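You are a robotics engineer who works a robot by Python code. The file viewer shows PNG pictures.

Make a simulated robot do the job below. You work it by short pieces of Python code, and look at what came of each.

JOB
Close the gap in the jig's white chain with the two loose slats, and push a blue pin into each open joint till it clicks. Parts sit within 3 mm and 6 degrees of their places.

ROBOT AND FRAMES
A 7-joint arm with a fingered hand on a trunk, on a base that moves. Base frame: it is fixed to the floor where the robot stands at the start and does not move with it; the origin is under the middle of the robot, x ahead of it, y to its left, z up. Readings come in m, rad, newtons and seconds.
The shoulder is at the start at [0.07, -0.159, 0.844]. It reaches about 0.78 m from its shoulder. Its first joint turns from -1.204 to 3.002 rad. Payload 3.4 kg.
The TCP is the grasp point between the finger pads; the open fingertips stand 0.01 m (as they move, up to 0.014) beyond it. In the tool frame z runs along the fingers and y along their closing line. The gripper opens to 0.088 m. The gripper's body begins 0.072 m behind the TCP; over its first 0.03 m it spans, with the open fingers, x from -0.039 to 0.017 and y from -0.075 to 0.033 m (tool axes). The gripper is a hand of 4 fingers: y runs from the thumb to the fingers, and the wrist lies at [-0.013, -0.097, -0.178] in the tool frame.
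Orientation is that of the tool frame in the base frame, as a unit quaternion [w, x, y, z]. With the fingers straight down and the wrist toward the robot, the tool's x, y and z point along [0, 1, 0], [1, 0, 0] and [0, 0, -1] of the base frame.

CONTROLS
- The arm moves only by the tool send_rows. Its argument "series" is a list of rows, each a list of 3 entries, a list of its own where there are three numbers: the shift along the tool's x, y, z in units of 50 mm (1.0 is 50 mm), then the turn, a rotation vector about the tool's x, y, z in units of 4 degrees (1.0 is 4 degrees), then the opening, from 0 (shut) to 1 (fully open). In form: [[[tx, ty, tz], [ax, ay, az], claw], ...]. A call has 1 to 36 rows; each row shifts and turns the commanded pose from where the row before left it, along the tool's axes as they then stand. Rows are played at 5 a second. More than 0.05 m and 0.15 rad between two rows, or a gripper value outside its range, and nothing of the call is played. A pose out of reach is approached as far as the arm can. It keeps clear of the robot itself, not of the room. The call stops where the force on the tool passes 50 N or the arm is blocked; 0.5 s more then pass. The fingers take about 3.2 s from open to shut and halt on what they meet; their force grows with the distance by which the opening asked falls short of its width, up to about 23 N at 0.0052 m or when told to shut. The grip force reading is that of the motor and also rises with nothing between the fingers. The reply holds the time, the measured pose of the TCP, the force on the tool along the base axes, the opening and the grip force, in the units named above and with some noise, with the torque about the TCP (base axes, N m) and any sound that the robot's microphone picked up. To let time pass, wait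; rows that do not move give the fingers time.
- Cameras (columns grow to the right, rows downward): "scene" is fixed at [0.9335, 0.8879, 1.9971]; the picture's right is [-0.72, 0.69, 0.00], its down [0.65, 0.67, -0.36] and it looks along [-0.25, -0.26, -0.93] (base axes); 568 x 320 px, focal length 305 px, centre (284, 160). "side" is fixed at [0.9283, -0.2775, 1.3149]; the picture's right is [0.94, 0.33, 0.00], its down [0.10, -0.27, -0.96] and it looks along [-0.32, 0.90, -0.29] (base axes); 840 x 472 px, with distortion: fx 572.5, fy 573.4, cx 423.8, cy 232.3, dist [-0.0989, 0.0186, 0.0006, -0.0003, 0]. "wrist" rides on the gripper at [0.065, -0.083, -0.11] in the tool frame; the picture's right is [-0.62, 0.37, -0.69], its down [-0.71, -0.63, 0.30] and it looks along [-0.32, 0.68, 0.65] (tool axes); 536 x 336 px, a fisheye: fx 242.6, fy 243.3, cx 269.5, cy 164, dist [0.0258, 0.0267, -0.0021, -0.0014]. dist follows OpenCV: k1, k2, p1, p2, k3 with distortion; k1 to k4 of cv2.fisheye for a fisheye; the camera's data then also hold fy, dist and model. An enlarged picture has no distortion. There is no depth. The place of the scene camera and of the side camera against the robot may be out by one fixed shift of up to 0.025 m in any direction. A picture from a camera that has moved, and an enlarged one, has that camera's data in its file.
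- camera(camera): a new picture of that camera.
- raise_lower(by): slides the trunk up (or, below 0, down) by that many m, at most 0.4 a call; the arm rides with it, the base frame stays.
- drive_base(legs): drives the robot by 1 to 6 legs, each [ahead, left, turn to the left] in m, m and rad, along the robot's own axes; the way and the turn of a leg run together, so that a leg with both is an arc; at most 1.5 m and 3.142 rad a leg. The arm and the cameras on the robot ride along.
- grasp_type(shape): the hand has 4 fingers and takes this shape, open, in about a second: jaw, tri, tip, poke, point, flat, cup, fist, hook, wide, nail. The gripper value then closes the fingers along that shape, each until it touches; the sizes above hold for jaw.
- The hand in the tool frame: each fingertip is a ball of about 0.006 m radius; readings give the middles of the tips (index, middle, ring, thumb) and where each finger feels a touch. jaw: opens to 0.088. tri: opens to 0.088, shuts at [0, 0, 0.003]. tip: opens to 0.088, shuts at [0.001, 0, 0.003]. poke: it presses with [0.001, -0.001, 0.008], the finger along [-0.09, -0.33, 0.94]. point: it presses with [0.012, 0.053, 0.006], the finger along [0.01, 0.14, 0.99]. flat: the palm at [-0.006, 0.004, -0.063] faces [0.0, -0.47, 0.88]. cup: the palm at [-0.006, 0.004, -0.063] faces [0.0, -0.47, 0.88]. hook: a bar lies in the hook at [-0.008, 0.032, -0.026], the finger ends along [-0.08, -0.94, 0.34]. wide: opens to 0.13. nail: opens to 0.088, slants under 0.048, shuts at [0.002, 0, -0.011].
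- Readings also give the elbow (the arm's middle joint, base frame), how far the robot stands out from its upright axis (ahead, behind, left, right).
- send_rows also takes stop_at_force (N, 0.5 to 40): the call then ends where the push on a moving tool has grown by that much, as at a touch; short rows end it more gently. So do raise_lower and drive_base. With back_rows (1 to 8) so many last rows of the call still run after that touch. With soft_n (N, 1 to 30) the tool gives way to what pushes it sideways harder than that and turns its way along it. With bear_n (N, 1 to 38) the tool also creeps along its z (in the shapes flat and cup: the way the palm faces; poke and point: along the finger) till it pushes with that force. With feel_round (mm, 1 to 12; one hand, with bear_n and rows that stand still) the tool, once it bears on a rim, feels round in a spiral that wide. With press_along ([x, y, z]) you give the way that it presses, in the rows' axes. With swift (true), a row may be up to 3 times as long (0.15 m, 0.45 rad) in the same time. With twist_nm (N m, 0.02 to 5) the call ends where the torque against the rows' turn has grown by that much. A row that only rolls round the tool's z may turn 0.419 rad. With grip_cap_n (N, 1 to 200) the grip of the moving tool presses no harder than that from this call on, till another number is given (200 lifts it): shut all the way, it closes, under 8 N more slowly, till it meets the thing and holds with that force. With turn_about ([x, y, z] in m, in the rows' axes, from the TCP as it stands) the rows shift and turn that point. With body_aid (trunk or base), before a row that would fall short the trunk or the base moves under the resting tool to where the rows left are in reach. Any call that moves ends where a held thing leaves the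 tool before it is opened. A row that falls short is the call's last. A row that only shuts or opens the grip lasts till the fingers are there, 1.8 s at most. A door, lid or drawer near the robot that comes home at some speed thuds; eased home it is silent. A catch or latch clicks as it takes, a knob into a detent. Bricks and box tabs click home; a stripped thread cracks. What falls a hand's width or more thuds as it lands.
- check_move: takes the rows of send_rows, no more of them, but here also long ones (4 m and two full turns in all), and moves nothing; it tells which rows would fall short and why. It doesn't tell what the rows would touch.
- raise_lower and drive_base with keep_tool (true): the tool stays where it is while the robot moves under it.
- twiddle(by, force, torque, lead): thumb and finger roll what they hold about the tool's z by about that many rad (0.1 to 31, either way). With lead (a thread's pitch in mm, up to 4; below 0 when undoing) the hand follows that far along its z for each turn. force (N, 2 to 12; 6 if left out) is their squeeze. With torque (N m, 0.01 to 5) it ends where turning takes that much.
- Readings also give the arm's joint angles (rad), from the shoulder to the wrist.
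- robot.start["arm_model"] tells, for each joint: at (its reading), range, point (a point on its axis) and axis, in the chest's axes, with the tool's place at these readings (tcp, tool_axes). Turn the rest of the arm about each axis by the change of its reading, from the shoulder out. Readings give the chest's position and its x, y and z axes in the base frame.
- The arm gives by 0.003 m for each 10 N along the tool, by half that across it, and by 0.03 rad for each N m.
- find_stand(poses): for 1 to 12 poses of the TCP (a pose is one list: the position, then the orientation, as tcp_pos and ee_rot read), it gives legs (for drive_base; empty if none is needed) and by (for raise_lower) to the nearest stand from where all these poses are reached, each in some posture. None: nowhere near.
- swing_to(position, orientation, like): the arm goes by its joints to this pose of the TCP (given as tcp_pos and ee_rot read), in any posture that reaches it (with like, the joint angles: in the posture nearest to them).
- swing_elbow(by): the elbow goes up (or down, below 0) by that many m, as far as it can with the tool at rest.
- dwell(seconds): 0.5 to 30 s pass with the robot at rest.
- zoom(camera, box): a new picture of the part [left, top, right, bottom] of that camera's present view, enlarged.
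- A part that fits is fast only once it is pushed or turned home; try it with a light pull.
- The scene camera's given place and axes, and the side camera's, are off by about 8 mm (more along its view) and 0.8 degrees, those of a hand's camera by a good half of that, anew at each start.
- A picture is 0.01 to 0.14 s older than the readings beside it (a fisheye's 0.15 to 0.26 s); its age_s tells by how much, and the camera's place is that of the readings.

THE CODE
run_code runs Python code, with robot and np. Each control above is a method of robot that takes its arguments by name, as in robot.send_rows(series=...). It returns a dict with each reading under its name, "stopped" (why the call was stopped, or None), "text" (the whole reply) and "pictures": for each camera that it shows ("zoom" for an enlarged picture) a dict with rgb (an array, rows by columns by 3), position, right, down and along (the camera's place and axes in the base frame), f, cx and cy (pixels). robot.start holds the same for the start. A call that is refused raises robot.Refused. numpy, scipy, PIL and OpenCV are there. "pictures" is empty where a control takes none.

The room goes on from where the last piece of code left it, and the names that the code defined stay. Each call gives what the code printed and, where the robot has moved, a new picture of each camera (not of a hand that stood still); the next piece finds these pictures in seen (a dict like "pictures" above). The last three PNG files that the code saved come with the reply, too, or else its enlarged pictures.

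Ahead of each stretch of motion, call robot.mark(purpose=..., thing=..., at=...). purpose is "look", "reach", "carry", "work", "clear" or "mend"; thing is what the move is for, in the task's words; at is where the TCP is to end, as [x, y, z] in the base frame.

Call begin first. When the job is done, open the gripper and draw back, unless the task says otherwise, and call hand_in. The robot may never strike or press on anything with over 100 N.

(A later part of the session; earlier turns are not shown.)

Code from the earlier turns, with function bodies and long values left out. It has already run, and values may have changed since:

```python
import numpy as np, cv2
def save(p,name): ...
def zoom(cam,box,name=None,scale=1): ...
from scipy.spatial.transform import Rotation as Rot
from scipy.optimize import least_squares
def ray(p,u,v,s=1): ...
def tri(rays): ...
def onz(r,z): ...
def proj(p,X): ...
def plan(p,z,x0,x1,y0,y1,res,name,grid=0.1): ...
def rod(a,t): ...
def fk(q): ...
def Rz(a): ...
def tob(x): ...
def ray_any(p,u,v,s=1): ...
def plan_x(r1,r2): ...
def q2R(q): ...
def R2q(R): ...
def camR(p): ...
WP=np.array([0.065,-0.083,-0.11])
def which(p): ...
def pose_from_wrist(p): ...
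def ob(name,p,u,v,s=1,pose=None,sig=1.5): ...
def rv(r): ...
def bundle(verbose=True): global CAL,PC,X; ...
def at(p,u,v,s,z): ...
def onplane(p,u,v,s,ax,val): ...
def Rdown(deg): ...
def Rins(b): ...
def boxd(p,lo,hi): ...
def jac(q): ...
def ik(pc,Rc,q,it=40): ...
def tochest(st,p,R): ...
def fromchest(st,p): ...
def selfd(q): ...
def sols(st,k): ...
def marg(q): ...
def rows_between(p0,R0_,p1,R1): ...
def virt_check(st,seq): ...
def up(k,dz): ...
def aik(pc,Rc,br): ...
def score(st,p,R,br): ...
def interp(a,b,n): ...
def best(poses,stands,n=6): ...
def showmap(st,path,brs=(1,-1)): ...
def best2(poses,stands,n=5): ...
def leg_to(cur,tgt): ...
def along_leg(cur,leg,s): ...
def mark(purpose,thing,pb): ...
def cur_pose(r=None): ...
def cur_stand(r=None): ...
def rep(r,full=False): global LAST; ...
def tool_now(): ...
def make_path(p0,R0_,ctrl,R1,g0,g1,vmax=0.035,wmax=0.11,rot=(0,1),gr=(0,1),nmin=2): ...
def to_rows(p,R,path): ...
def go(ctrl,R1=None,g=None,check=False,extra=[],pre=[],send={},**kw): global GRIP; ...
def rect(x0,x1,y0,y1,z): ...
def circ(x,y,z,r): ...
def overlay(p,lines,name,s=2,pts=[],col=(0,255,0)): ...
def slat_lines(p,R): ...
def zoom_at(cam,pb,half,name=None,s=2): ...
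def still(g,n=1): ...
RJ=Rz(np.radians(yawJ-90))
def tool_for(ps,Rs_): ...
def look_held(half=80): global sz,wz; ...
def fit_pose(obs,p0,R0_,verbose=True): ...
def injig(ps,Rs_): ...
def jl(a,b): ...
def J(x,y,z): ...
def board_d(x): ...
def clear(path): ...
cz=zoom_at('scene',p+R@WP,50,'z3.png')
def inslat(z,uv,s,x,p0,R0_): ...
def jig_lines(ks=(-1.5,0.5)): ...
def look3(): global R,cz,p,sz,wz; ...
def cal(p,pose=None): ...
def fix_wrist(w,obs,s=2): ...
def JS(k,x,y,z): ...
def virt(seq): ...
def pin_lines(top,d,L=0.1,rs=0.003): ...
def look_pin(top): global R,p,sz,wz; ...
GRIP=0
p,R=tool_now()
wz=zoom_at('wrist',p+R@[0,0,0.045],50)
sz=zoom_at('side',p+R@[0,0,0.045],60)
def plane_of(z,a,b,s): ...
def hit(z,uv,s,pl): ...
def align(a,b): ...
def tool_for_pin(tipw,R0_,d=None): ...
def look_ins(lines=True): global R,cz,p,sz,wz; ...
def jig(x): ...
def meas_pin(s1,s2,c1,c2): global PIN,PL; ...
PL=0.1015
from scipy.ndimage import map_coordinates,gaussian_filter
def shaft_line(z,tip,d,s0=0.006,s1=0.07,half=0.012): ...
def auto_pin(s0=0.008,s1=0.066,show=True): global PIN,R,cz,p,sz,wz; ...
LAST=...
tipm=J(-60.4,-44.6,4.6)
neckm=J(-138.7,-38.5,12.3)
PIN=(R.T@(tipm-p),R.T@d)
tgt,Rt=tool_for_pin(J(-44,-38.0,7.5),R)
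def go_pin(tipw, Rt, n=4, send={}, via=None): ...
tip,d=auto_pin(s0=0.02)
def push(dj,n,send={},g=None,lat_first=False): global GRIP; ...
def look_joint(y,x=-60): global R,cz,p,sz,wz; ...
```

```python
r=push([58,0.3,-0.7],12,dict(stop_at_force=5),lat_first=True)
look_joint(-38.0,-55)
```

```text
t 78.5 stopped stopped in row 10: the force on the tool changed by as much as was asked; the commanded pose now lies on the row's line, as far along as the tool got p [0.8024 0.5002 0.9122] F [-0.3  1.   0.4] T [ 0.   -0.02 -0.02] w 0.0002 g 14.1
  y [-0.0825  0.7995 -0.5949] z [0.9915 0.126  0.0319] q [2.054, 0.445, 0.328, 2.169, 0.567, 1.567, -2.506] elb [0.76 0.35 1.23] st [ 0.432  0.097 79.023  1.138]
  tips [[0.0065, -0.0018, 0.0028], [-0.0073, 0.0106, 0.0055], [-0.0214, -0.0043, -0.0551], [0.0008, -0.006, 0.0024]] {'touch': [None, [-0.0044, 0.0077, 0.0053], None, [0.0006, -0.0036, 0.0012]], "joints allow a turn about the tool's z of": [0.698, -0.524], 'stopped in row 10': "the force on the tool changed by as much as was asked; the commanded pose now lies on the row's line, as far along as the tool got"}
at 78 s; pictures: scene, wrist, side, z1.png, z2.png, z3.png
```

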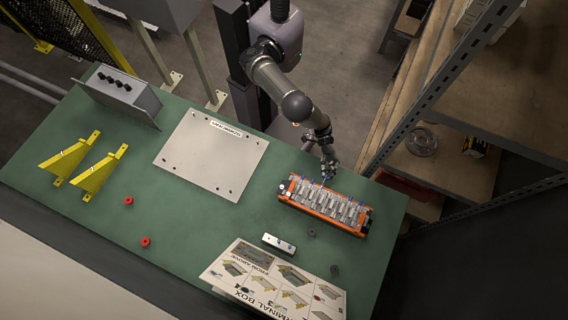

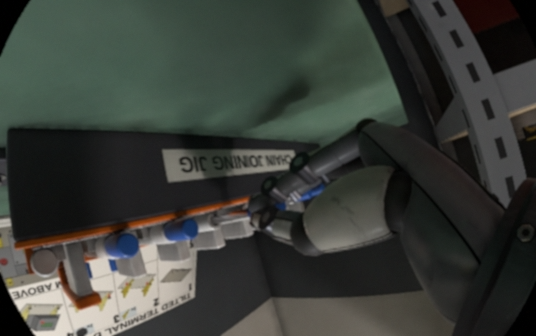

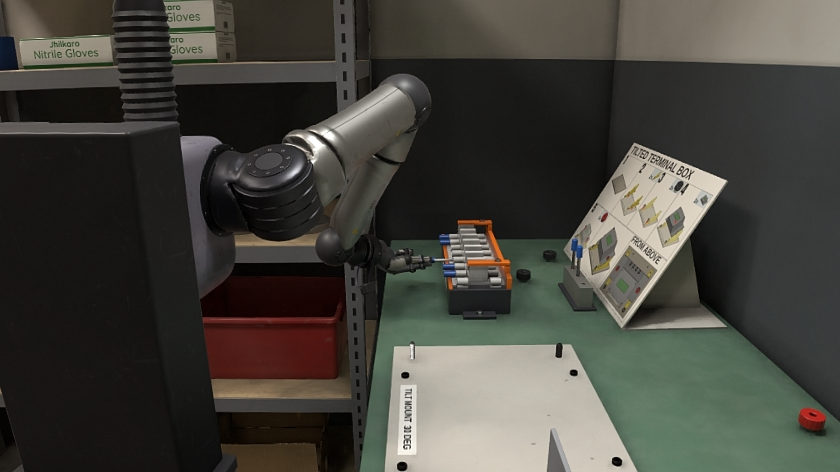

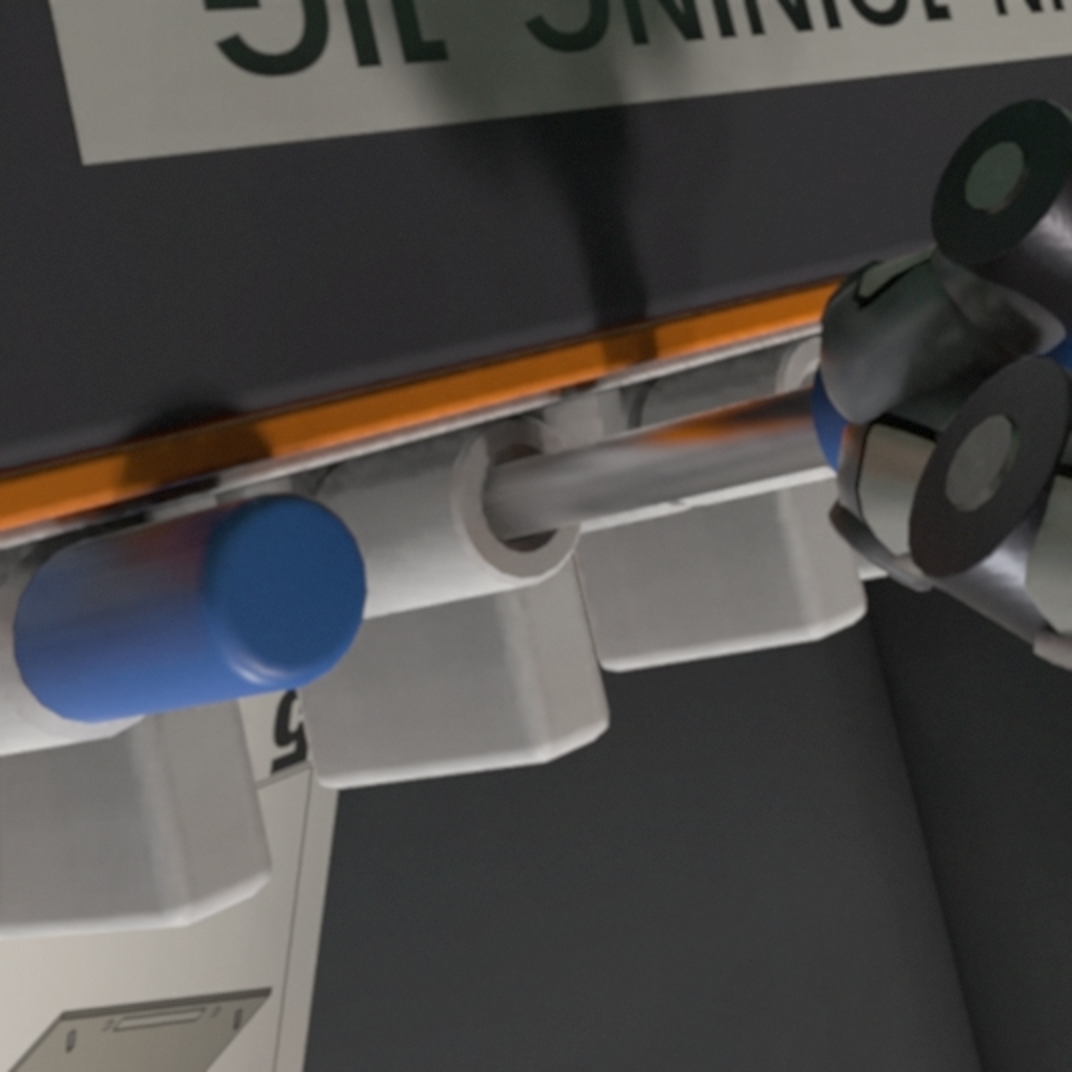

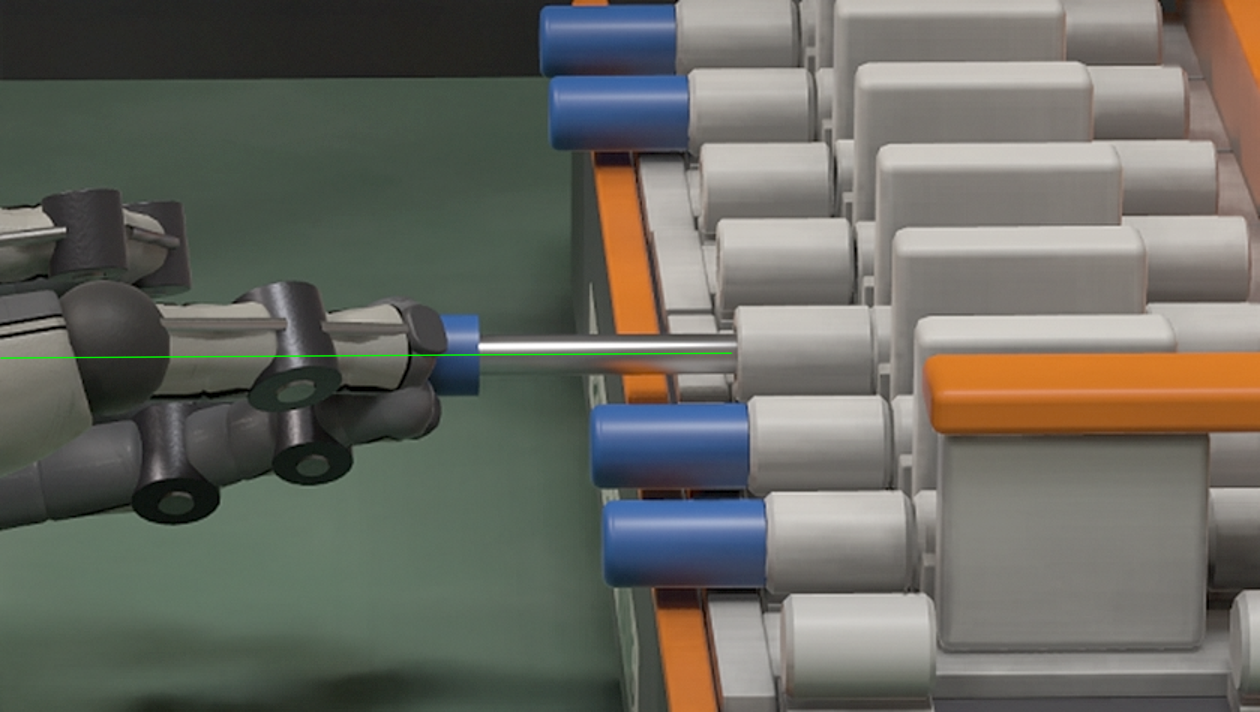

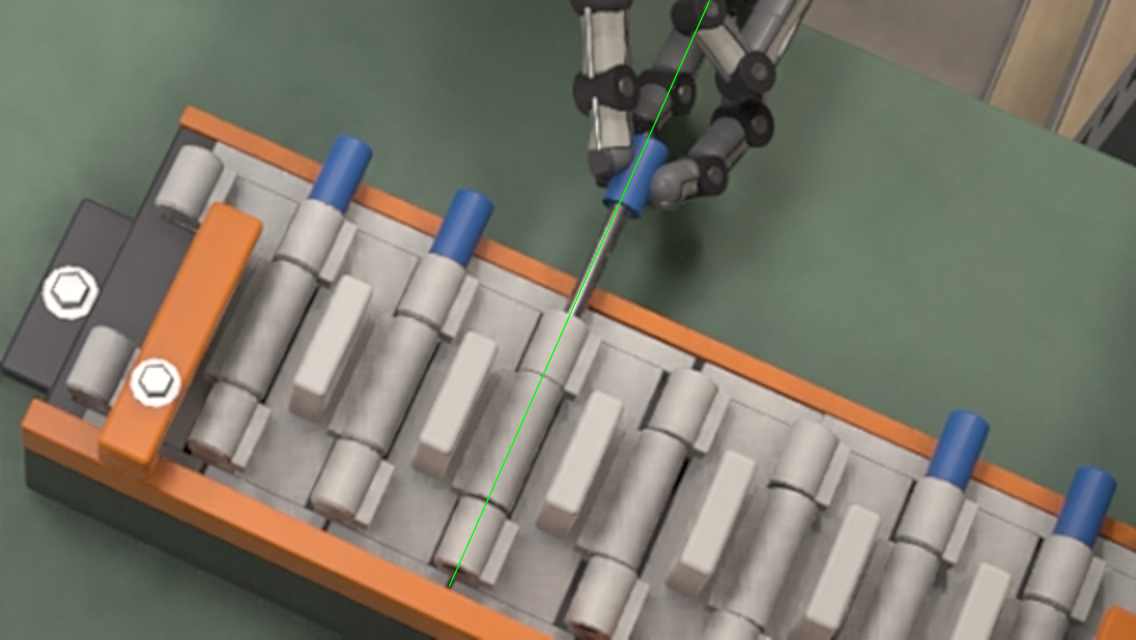

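```python
r=push([25,-0.2,0.1],6,dict(stop_at_force=10))
look_joint(-38.0,-45)
```

```text
t 79.9 stopped stopped in row 5: the force on the tool changed by as much as was asked; the commanded pose now lies on the row's line, as far along as the tool got p [0.8066 0.5002 0.9129] F [-1.2 -0.2  0.1] T [ 0.02 -0.02  0.07] w 0.0002 g 14.3
  y [-0.0858  0.7976 -0.597 ] z [0.9913 0.1283 0.029 ] q [2.066, 0.449, 0.309, 2.173, 0.557, 1.552, -2.501] elb [0.76 0.35 1.23] st [ 0.432  0.097 79.023  1.138]
  tips [[0.0056, -0.0015, 0.0019], [-0.007, 0.0127, 0.006], [-0.0214, -0.0043, -0.0551], [-0.002, -0.0042, 0.0015]] {'touch': [[0.0033, 0.0004, 0.0053], [-0.0057, 0.0113, 0.0049], None, [0.0002, -0.0011, 0.0024]], "joints allow a turn about the tool's z of": [0.698, -0.524], 'stopped in row 5': "the force on the tool changed by as much as was asked; the commanded pose now lies on the row's line, as far along as the tool got"}
at 80 s; pictures: scene, wrist, side, z1.png, z2.png, z3.png
```

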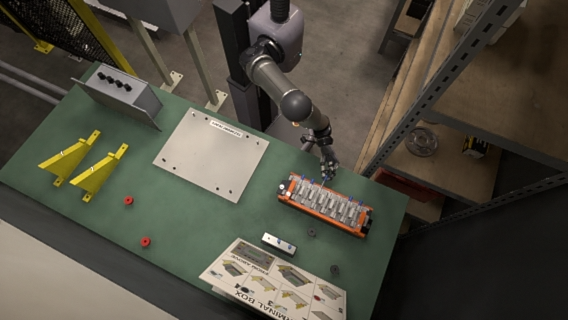

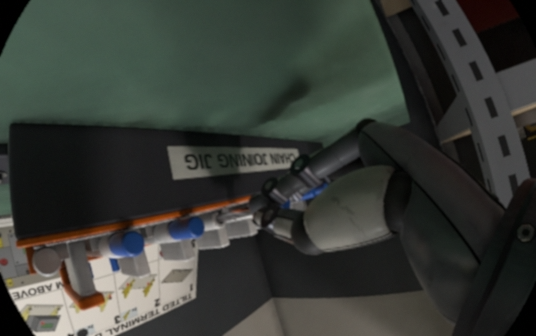

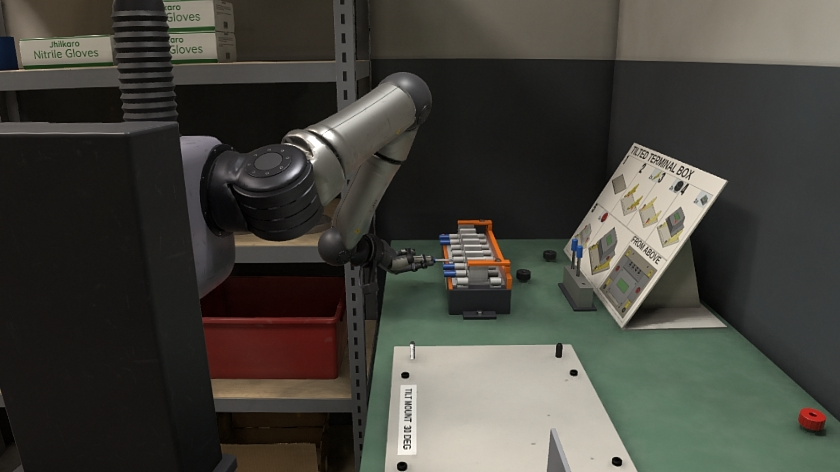

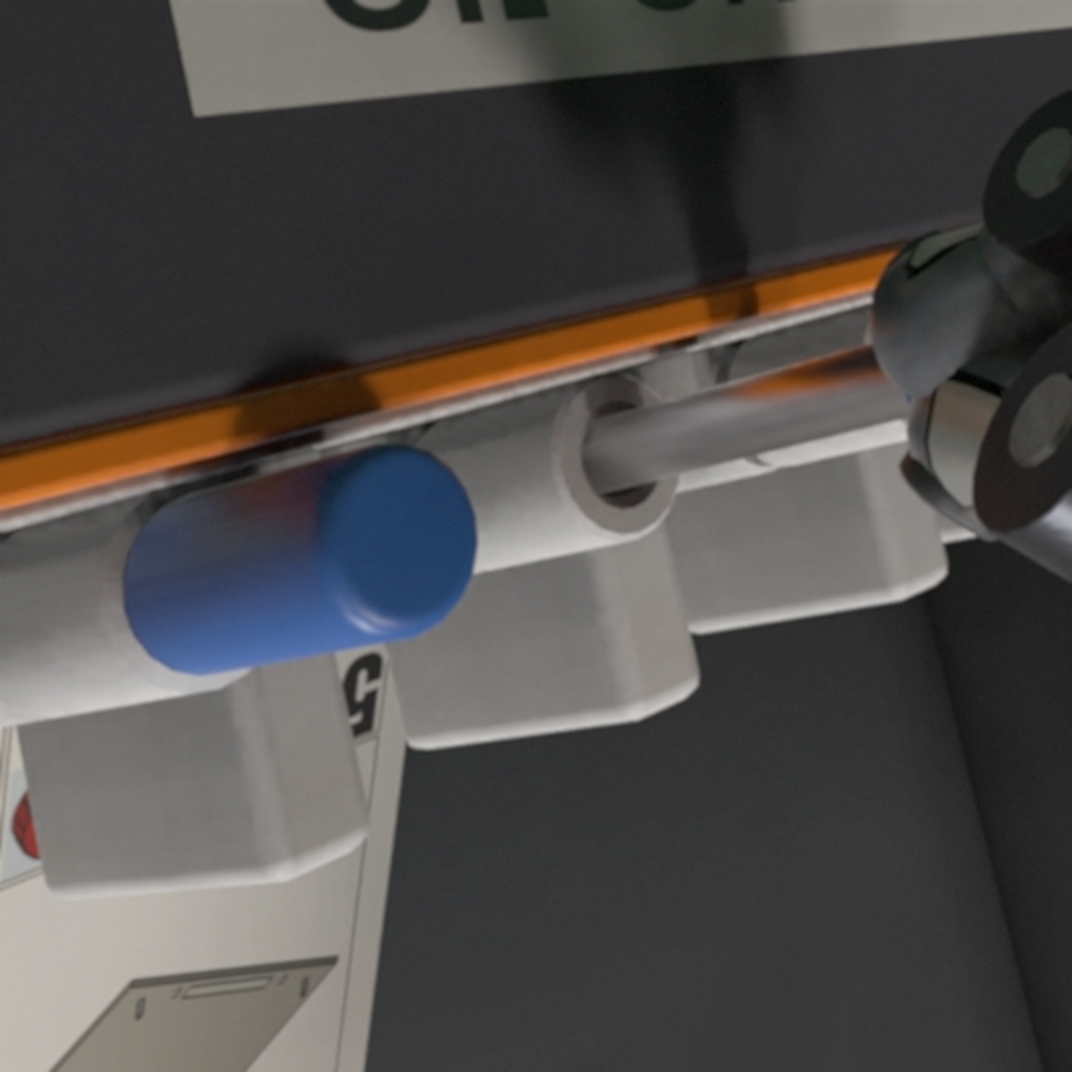

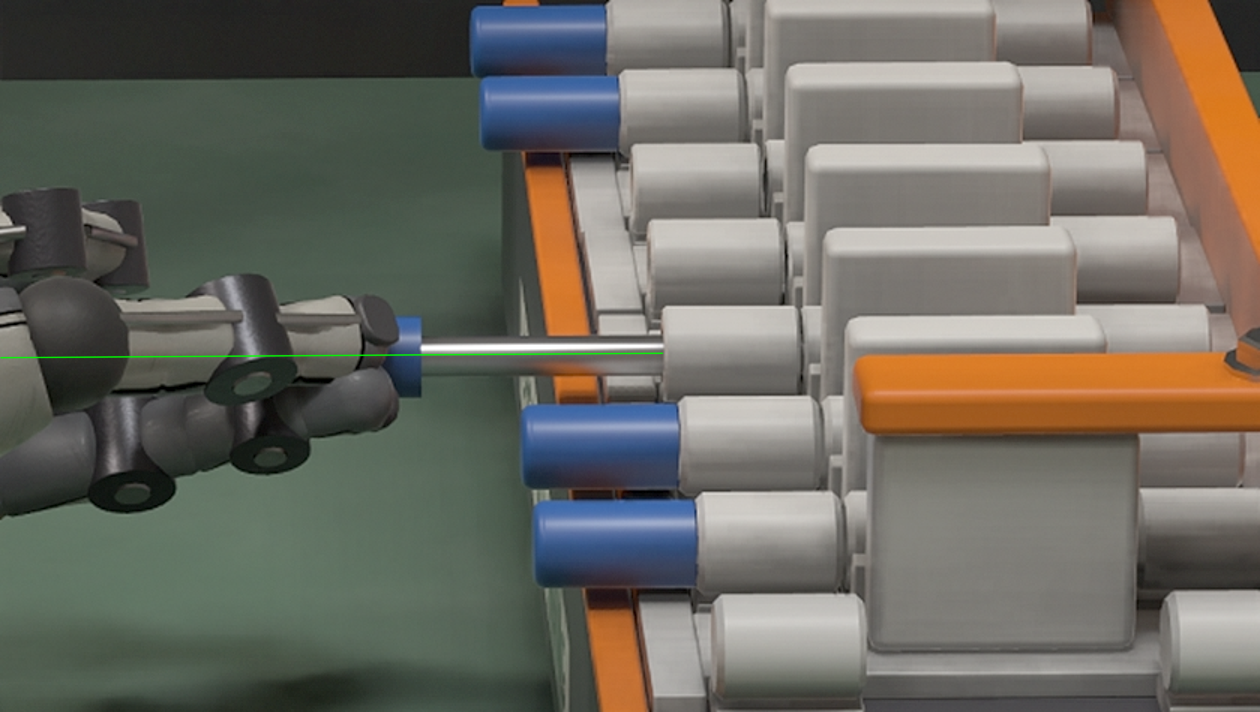

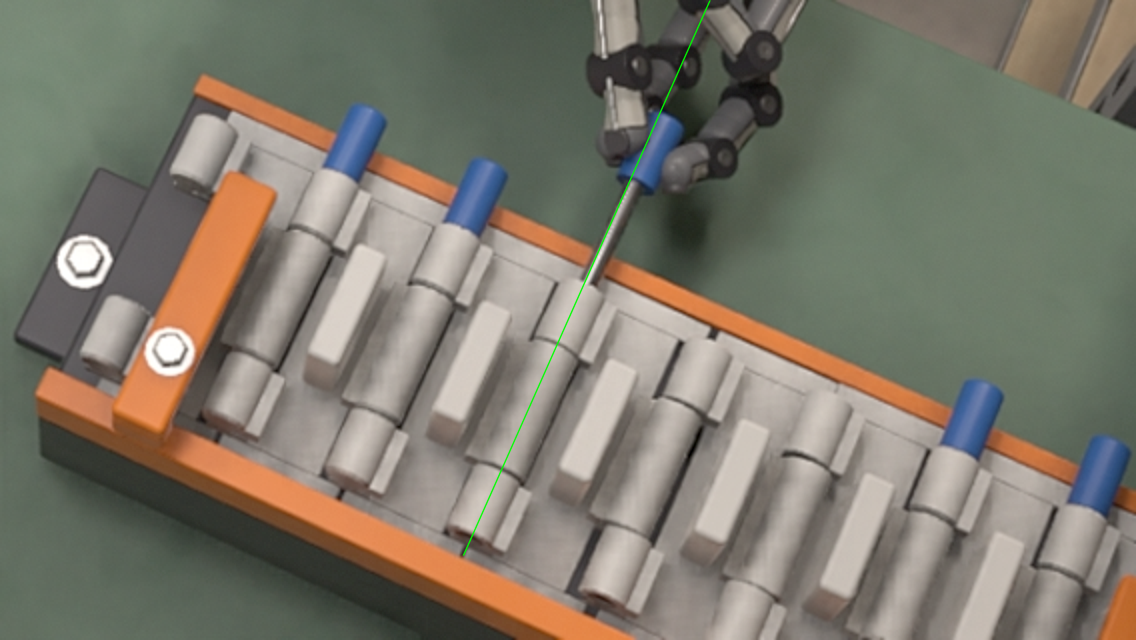

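```python
c2=zoom_at('scene',J(-50,-38,7),28);overlay(c2,[jl((-100,y,7.2),(-76,y,7.2)) for y in (-44.1,-32.1)]+[jl((-76,y,7.2),(-40,y,7.2)) for y in (-41.1,-35.1)]+[jl((-40,y,7.2),(40,y,7.2)) for y in (-45.1,-31.1,-83.2,-69.2)]+[jl((-70,y,7.2),(-40,y,7.2)) for y in (-82.2,-70.2)],'z1.png',2.4)
s2=zoom_at('side',J(-55,-45,7),26);overlay(s2,[jl((-100,-38.1,z),(-40,-38.1,z)) for z in (4.0,10.4)]+[jl((-70,-76.2,z),(-40,-76.2,z)) for z in (0.8,13.6)],'z2.png',1.5)
s3=zoom('side',[330,230,450,310],'z3.png',1.5)
```

```text
at 80 s; pictures: z1.png, z2.png, z3.png
```

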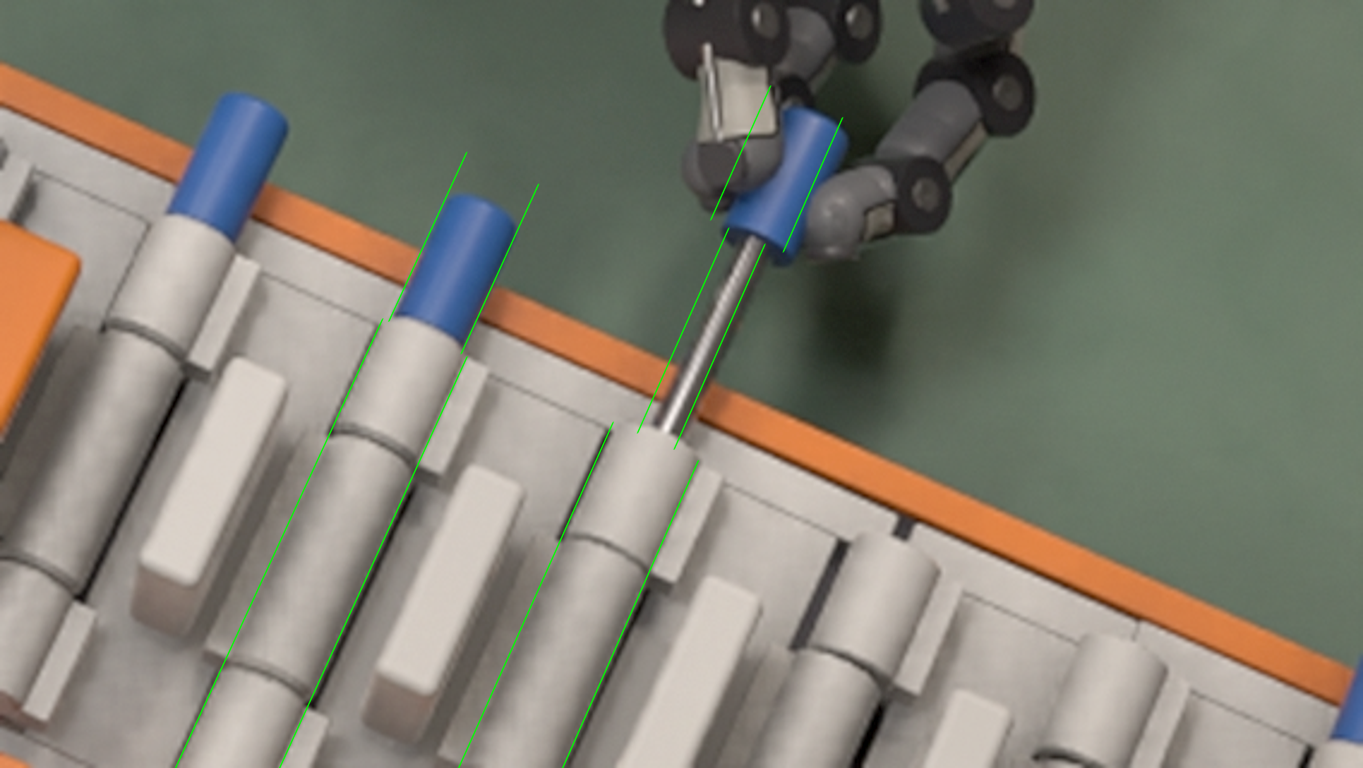

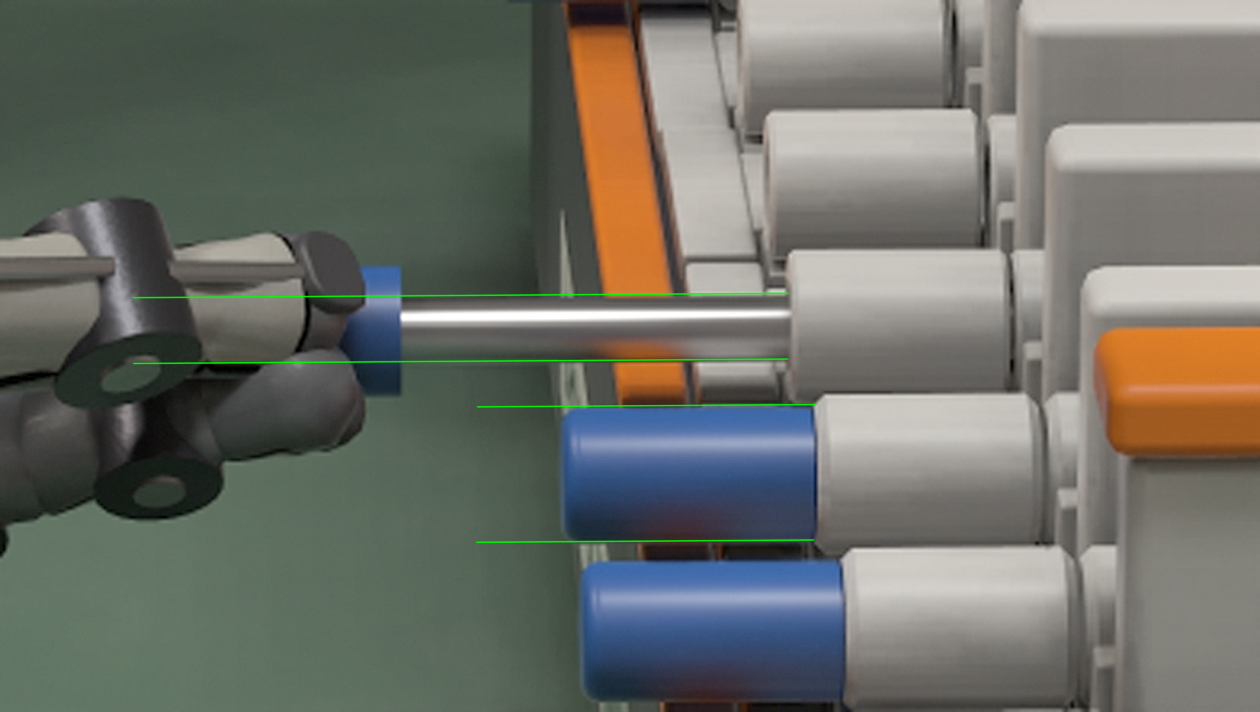

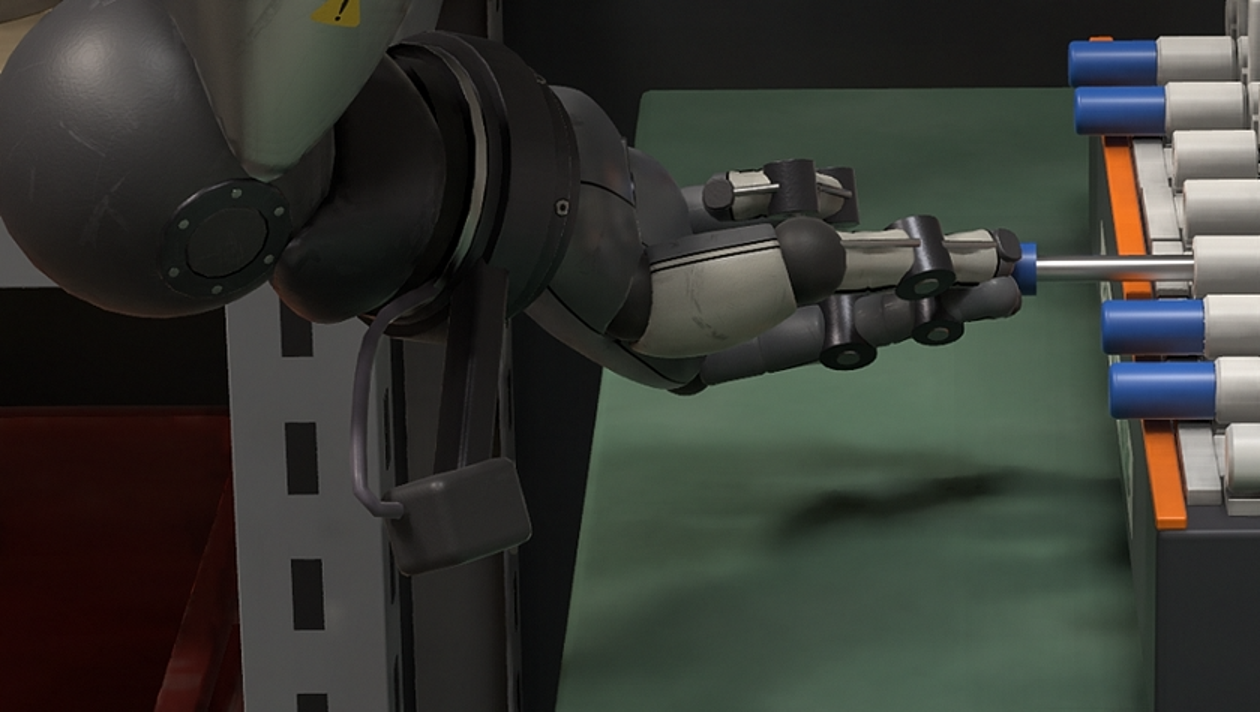

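```python
mark('work','first blue pin',p+RJ@[0.018,0.014,-0.01])
r=rep(robot.send_rows(series=still(0.25,1)));GRIP=0.25
assert r['width']>0.018
def blue_ends(y,x0=-125,x1=-36,dz=1.5):
    z=zoom_at('side',J((x0+x1)/2,y,7),34);xs=np.arange(x0,x1,0.1);uv=proj(cal(z),np.array([J(x,y,7.2+dz) for x in xs]));im=z['rgb'].astype(float)
    b=map_coordinates((im[...,2]-im[...,0])/(im.sum(2)+20),[uv[:,1]-0.5,uv[:,0]-0.5],order=1)>0.14
    return (round(xs[b][0],1),round(xs[b][-1],1)) if b.any() else None
print(blue_ends(-38.1),blue_ends(-76.2))
look_joint(-38.1,-70)
th=np.array(LAST['fingertips'][3]);print('thumb',jig(p+R@th))
```

```text
t 81.5 stopped None p [0.8084 0.5001 0.9126] F [ 0.1 -0.7 -0.4] T [-0.01  0.    0.01] w 0.0207 g 0.2
  y [-0.084   0.7987 -0.5959] z [0.9909 0.1302 0.0348] q [2.065, 0.445, 0.305, 2.173, 0.555, 1.555, -2.501] elb [0.76 0.35 1.24] st [ 0.432  0.097 79.137  1.138]
  tips [[0.0079, 0.0167, 0.003], [-0.0069, 0.017, 0.0032], [-0.0211, -0.0057, -0.0476], [-0.0011, -0.0174, 0.0026]] {'mean force': [-0.28, -0.58, 0.1], "joints allow a turn about the tool's z of": [0.698, -0.524]}
(np.float64(-77.4), np.float64(-76.2)) (np.float64(-62.6), np.float64(-40.1))
thumb [-84.077  -56.2718  18.0118]
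at 82 s; pictures: scene, wrist, side, z1.png, z2.png, z3.png
```

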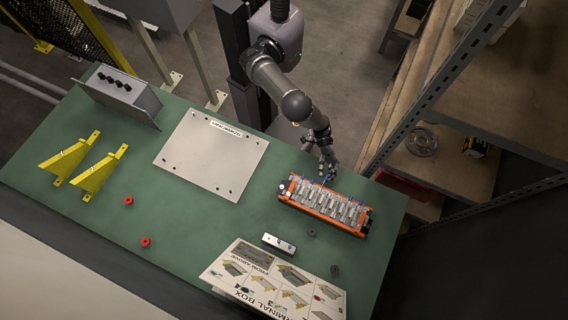

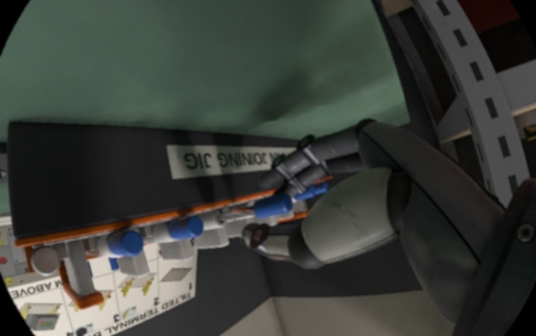

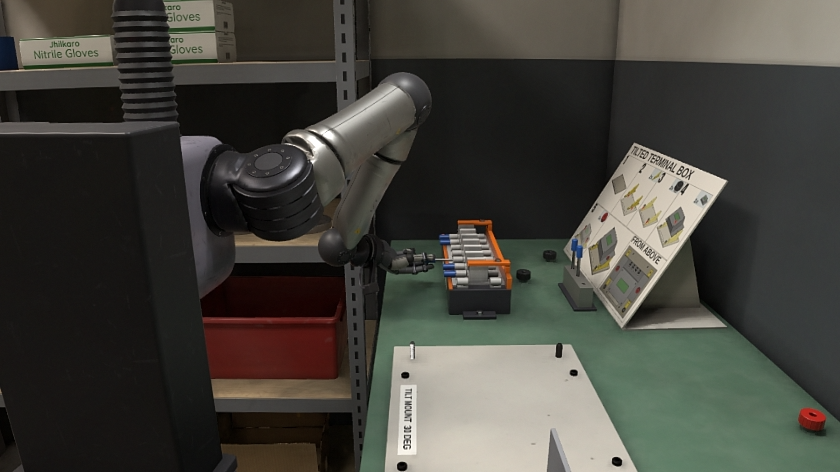

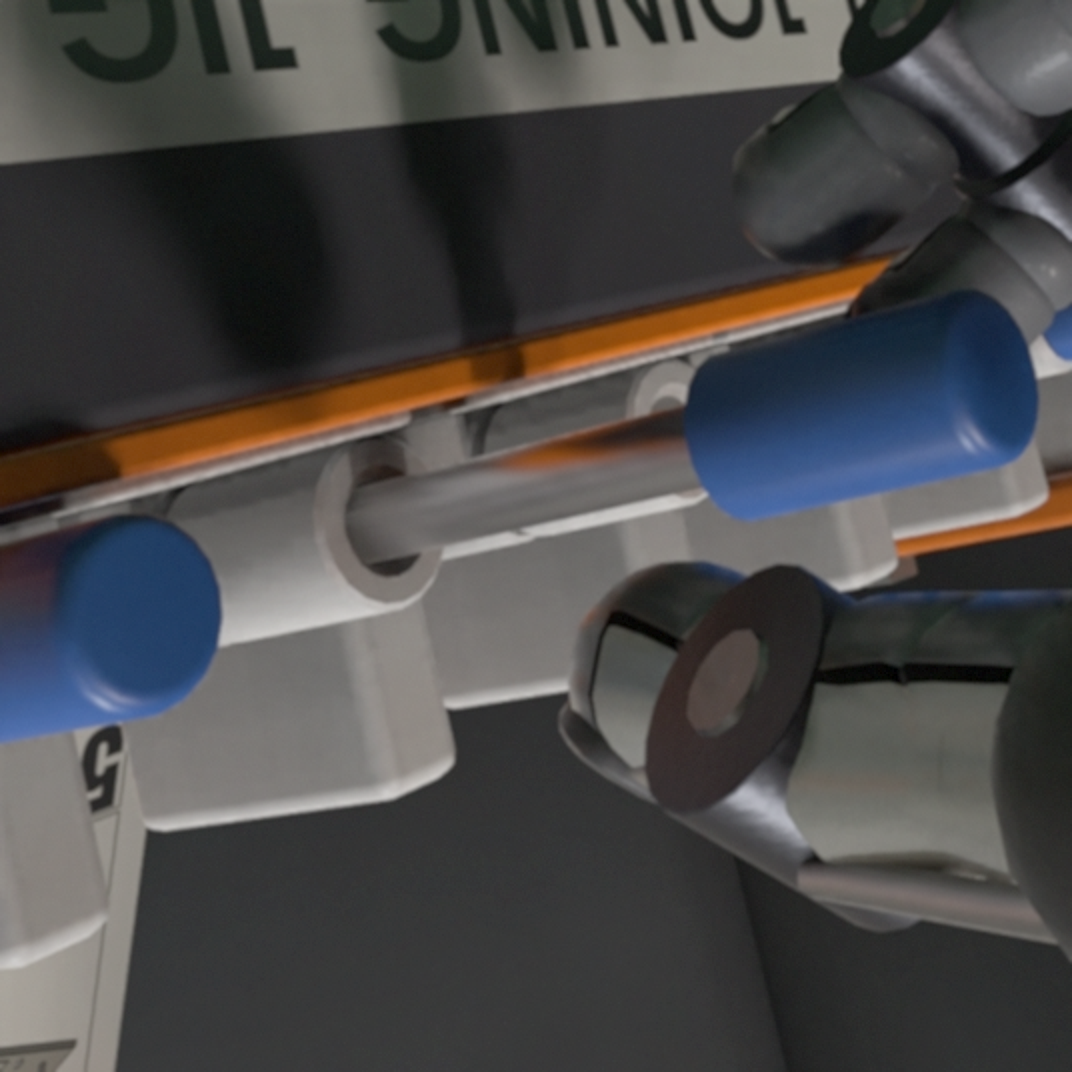

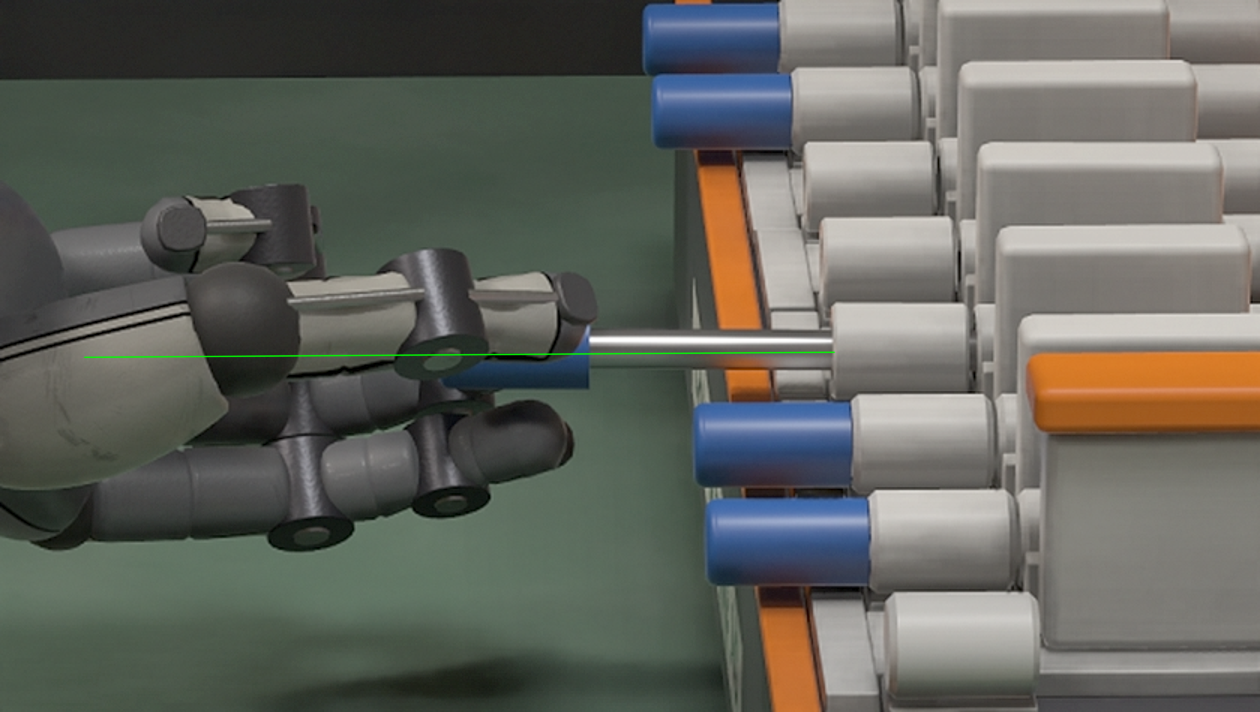

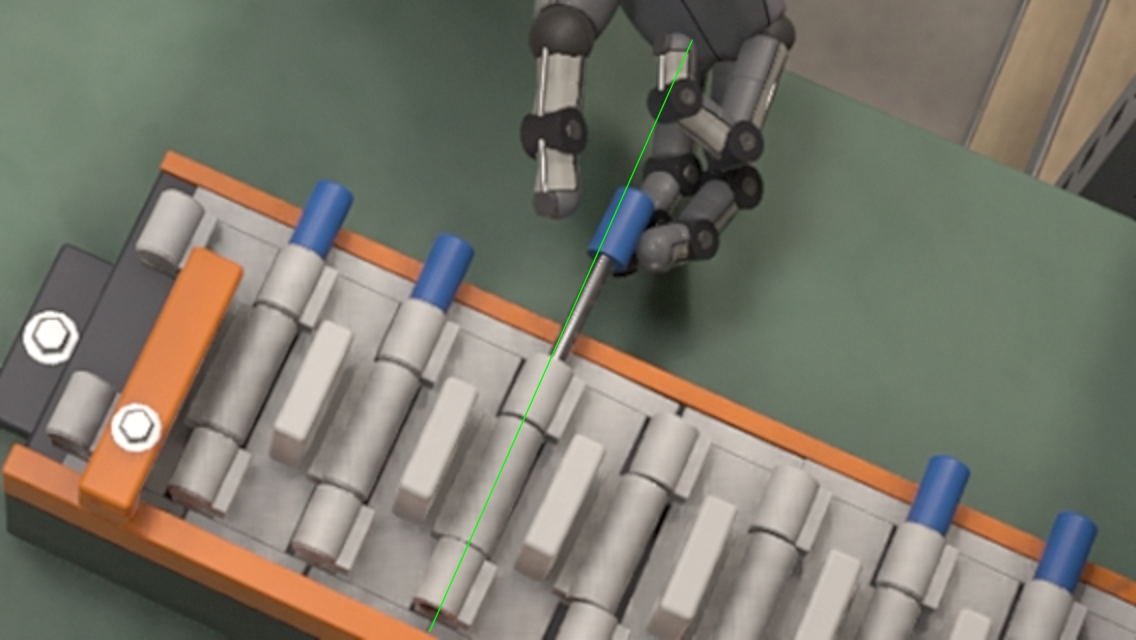

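```python
tj,e=tri([ray_any(cal(cz),556.,199.,2),ray_any(cal(sz),552.,316.,1.5)]);print(jig(tj),e)
Rp=rv([0,np.radians(10),0])@Rz(np.radians(-8))@R
off=tj-(p+R@th);off[0]=0
def thumb_path(pts,Rt,rot=(0.25,0.95),vmax=0.009):
    p,R=tool_now();th=np.array(LAST['fingertips'][3])
    path=make_path(p+R@th,R,pts,Rt,GRIP,GRIP,vmax=vmax,wmax=0.07,rot=rot)
    return to_rows(p,R,[(a-RR@th,RR,g) for a,RR,g in path]),path
t0=p+R@th
rows,path=thumb_path([t0+RJ@[-0.027,0,0],J(-112,-36.0,7.4)-off,J(-108.5,-36.0,7.4)-off],Rp)
for a,RR,g in path: print(jig(a+off).round(1),'ring',jig(a+off+RR@(np.array(LAST['fingertips'][1])-th)).round(1),'pip z',(a+RR@(np.array([0.015,0.035,-0.028])-th))[2].round(3),'cam',(a+RR@(WP-th)).round(3))
c=robot.check_move(series=rows+[[list(Rp.T@RJ@[0.85,0,0]),[0,0,0],0.25]]);print(c['text'])
assert 'would fall short' not in c
mark('work','first blue pin',J(-68.5,-38.1,7.3)-Rp@th)
r=rep(robot.send_rows(series=rows))
look_joint(-38.1,-85)
```

```text
[-82.3402 -55.1359  19.3664] [np.float64(0.00042387793003539355), np.float64(0.0004238779300356953)]
[-86.8 -55.1  19.4] ring [-89.9 -24.2   3.5] pip z 0.876 cam [0.708 0.38  0.904]
[-92.2 -54.9  19.2] ring [-95.3 -24.    3.3] pip z 0.876 cam [0.703 0.38  0.904]
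[-100.3  -53.9   18.6] ring [-103.3  -22.9    2.7] pip z 0.876 cam [0.694 0.382 0.905]
[-107.1  -51.6   17.2] ring [-109.7  -20.6    1.3] pip z 0.876 cam [0.682 0.388 0.908]
[-111.   -47.8   14.8] ring [-113.1  -16.8   -1.1] pip z 0.875 cam [0.674 0.396 0.912]
[-111.6  -41.8   11. ] ring [-113.2  -10.8   -4.8] pip z 0.873 cam [0.67  0.407 0.914]
[-110.5  -37.3    8.2] ring [-112.1   -6.3   -7.7] pip z 0.871 cam [0.67  0.413 0.913]
[-108.5  -36.     7.4] ring [-110.    -5.    -8.5] pip z 0.87 cam [0.672 0.414 0.912]
every row is in reach
fingertips at the last pose, as now bent (base frame): [[0.588, 0.783, 0.884], [0.587, 0.792, 0.896], [0.547, 0.767, 0.927], [0.599, 0.764, 0.911]]
t 83.5 stopped None p [0.7825 0.518  0.9011] F [0.1 0.2 1. ] T [-0.01  0.01  0.  ] w 0.0208 g 0.1
  y [-0.0766  0.8018 -0.5927] z [ 0.9906 -0.0066 -0.1369] q [2.035, 0.459, 0.478, 2.056, 0.773, 1.477, -2.546] elb [0.76 0.35 1.23] st [ 0.432  0.097 79.137  1.136]
  tips [[0.0079, 0.0167, 0.003], [-0.0069, 0.017, 0.0032], [-0.0211, -0.0057, -0.0476], [-0.0011, -0.0174, 0.0026]] {"joints allow a turn about the tool's z of": [5.236, -0.349]}
at 84 s; pictures: scene, wrist, side, z1.png, z2.png, z3.png
```

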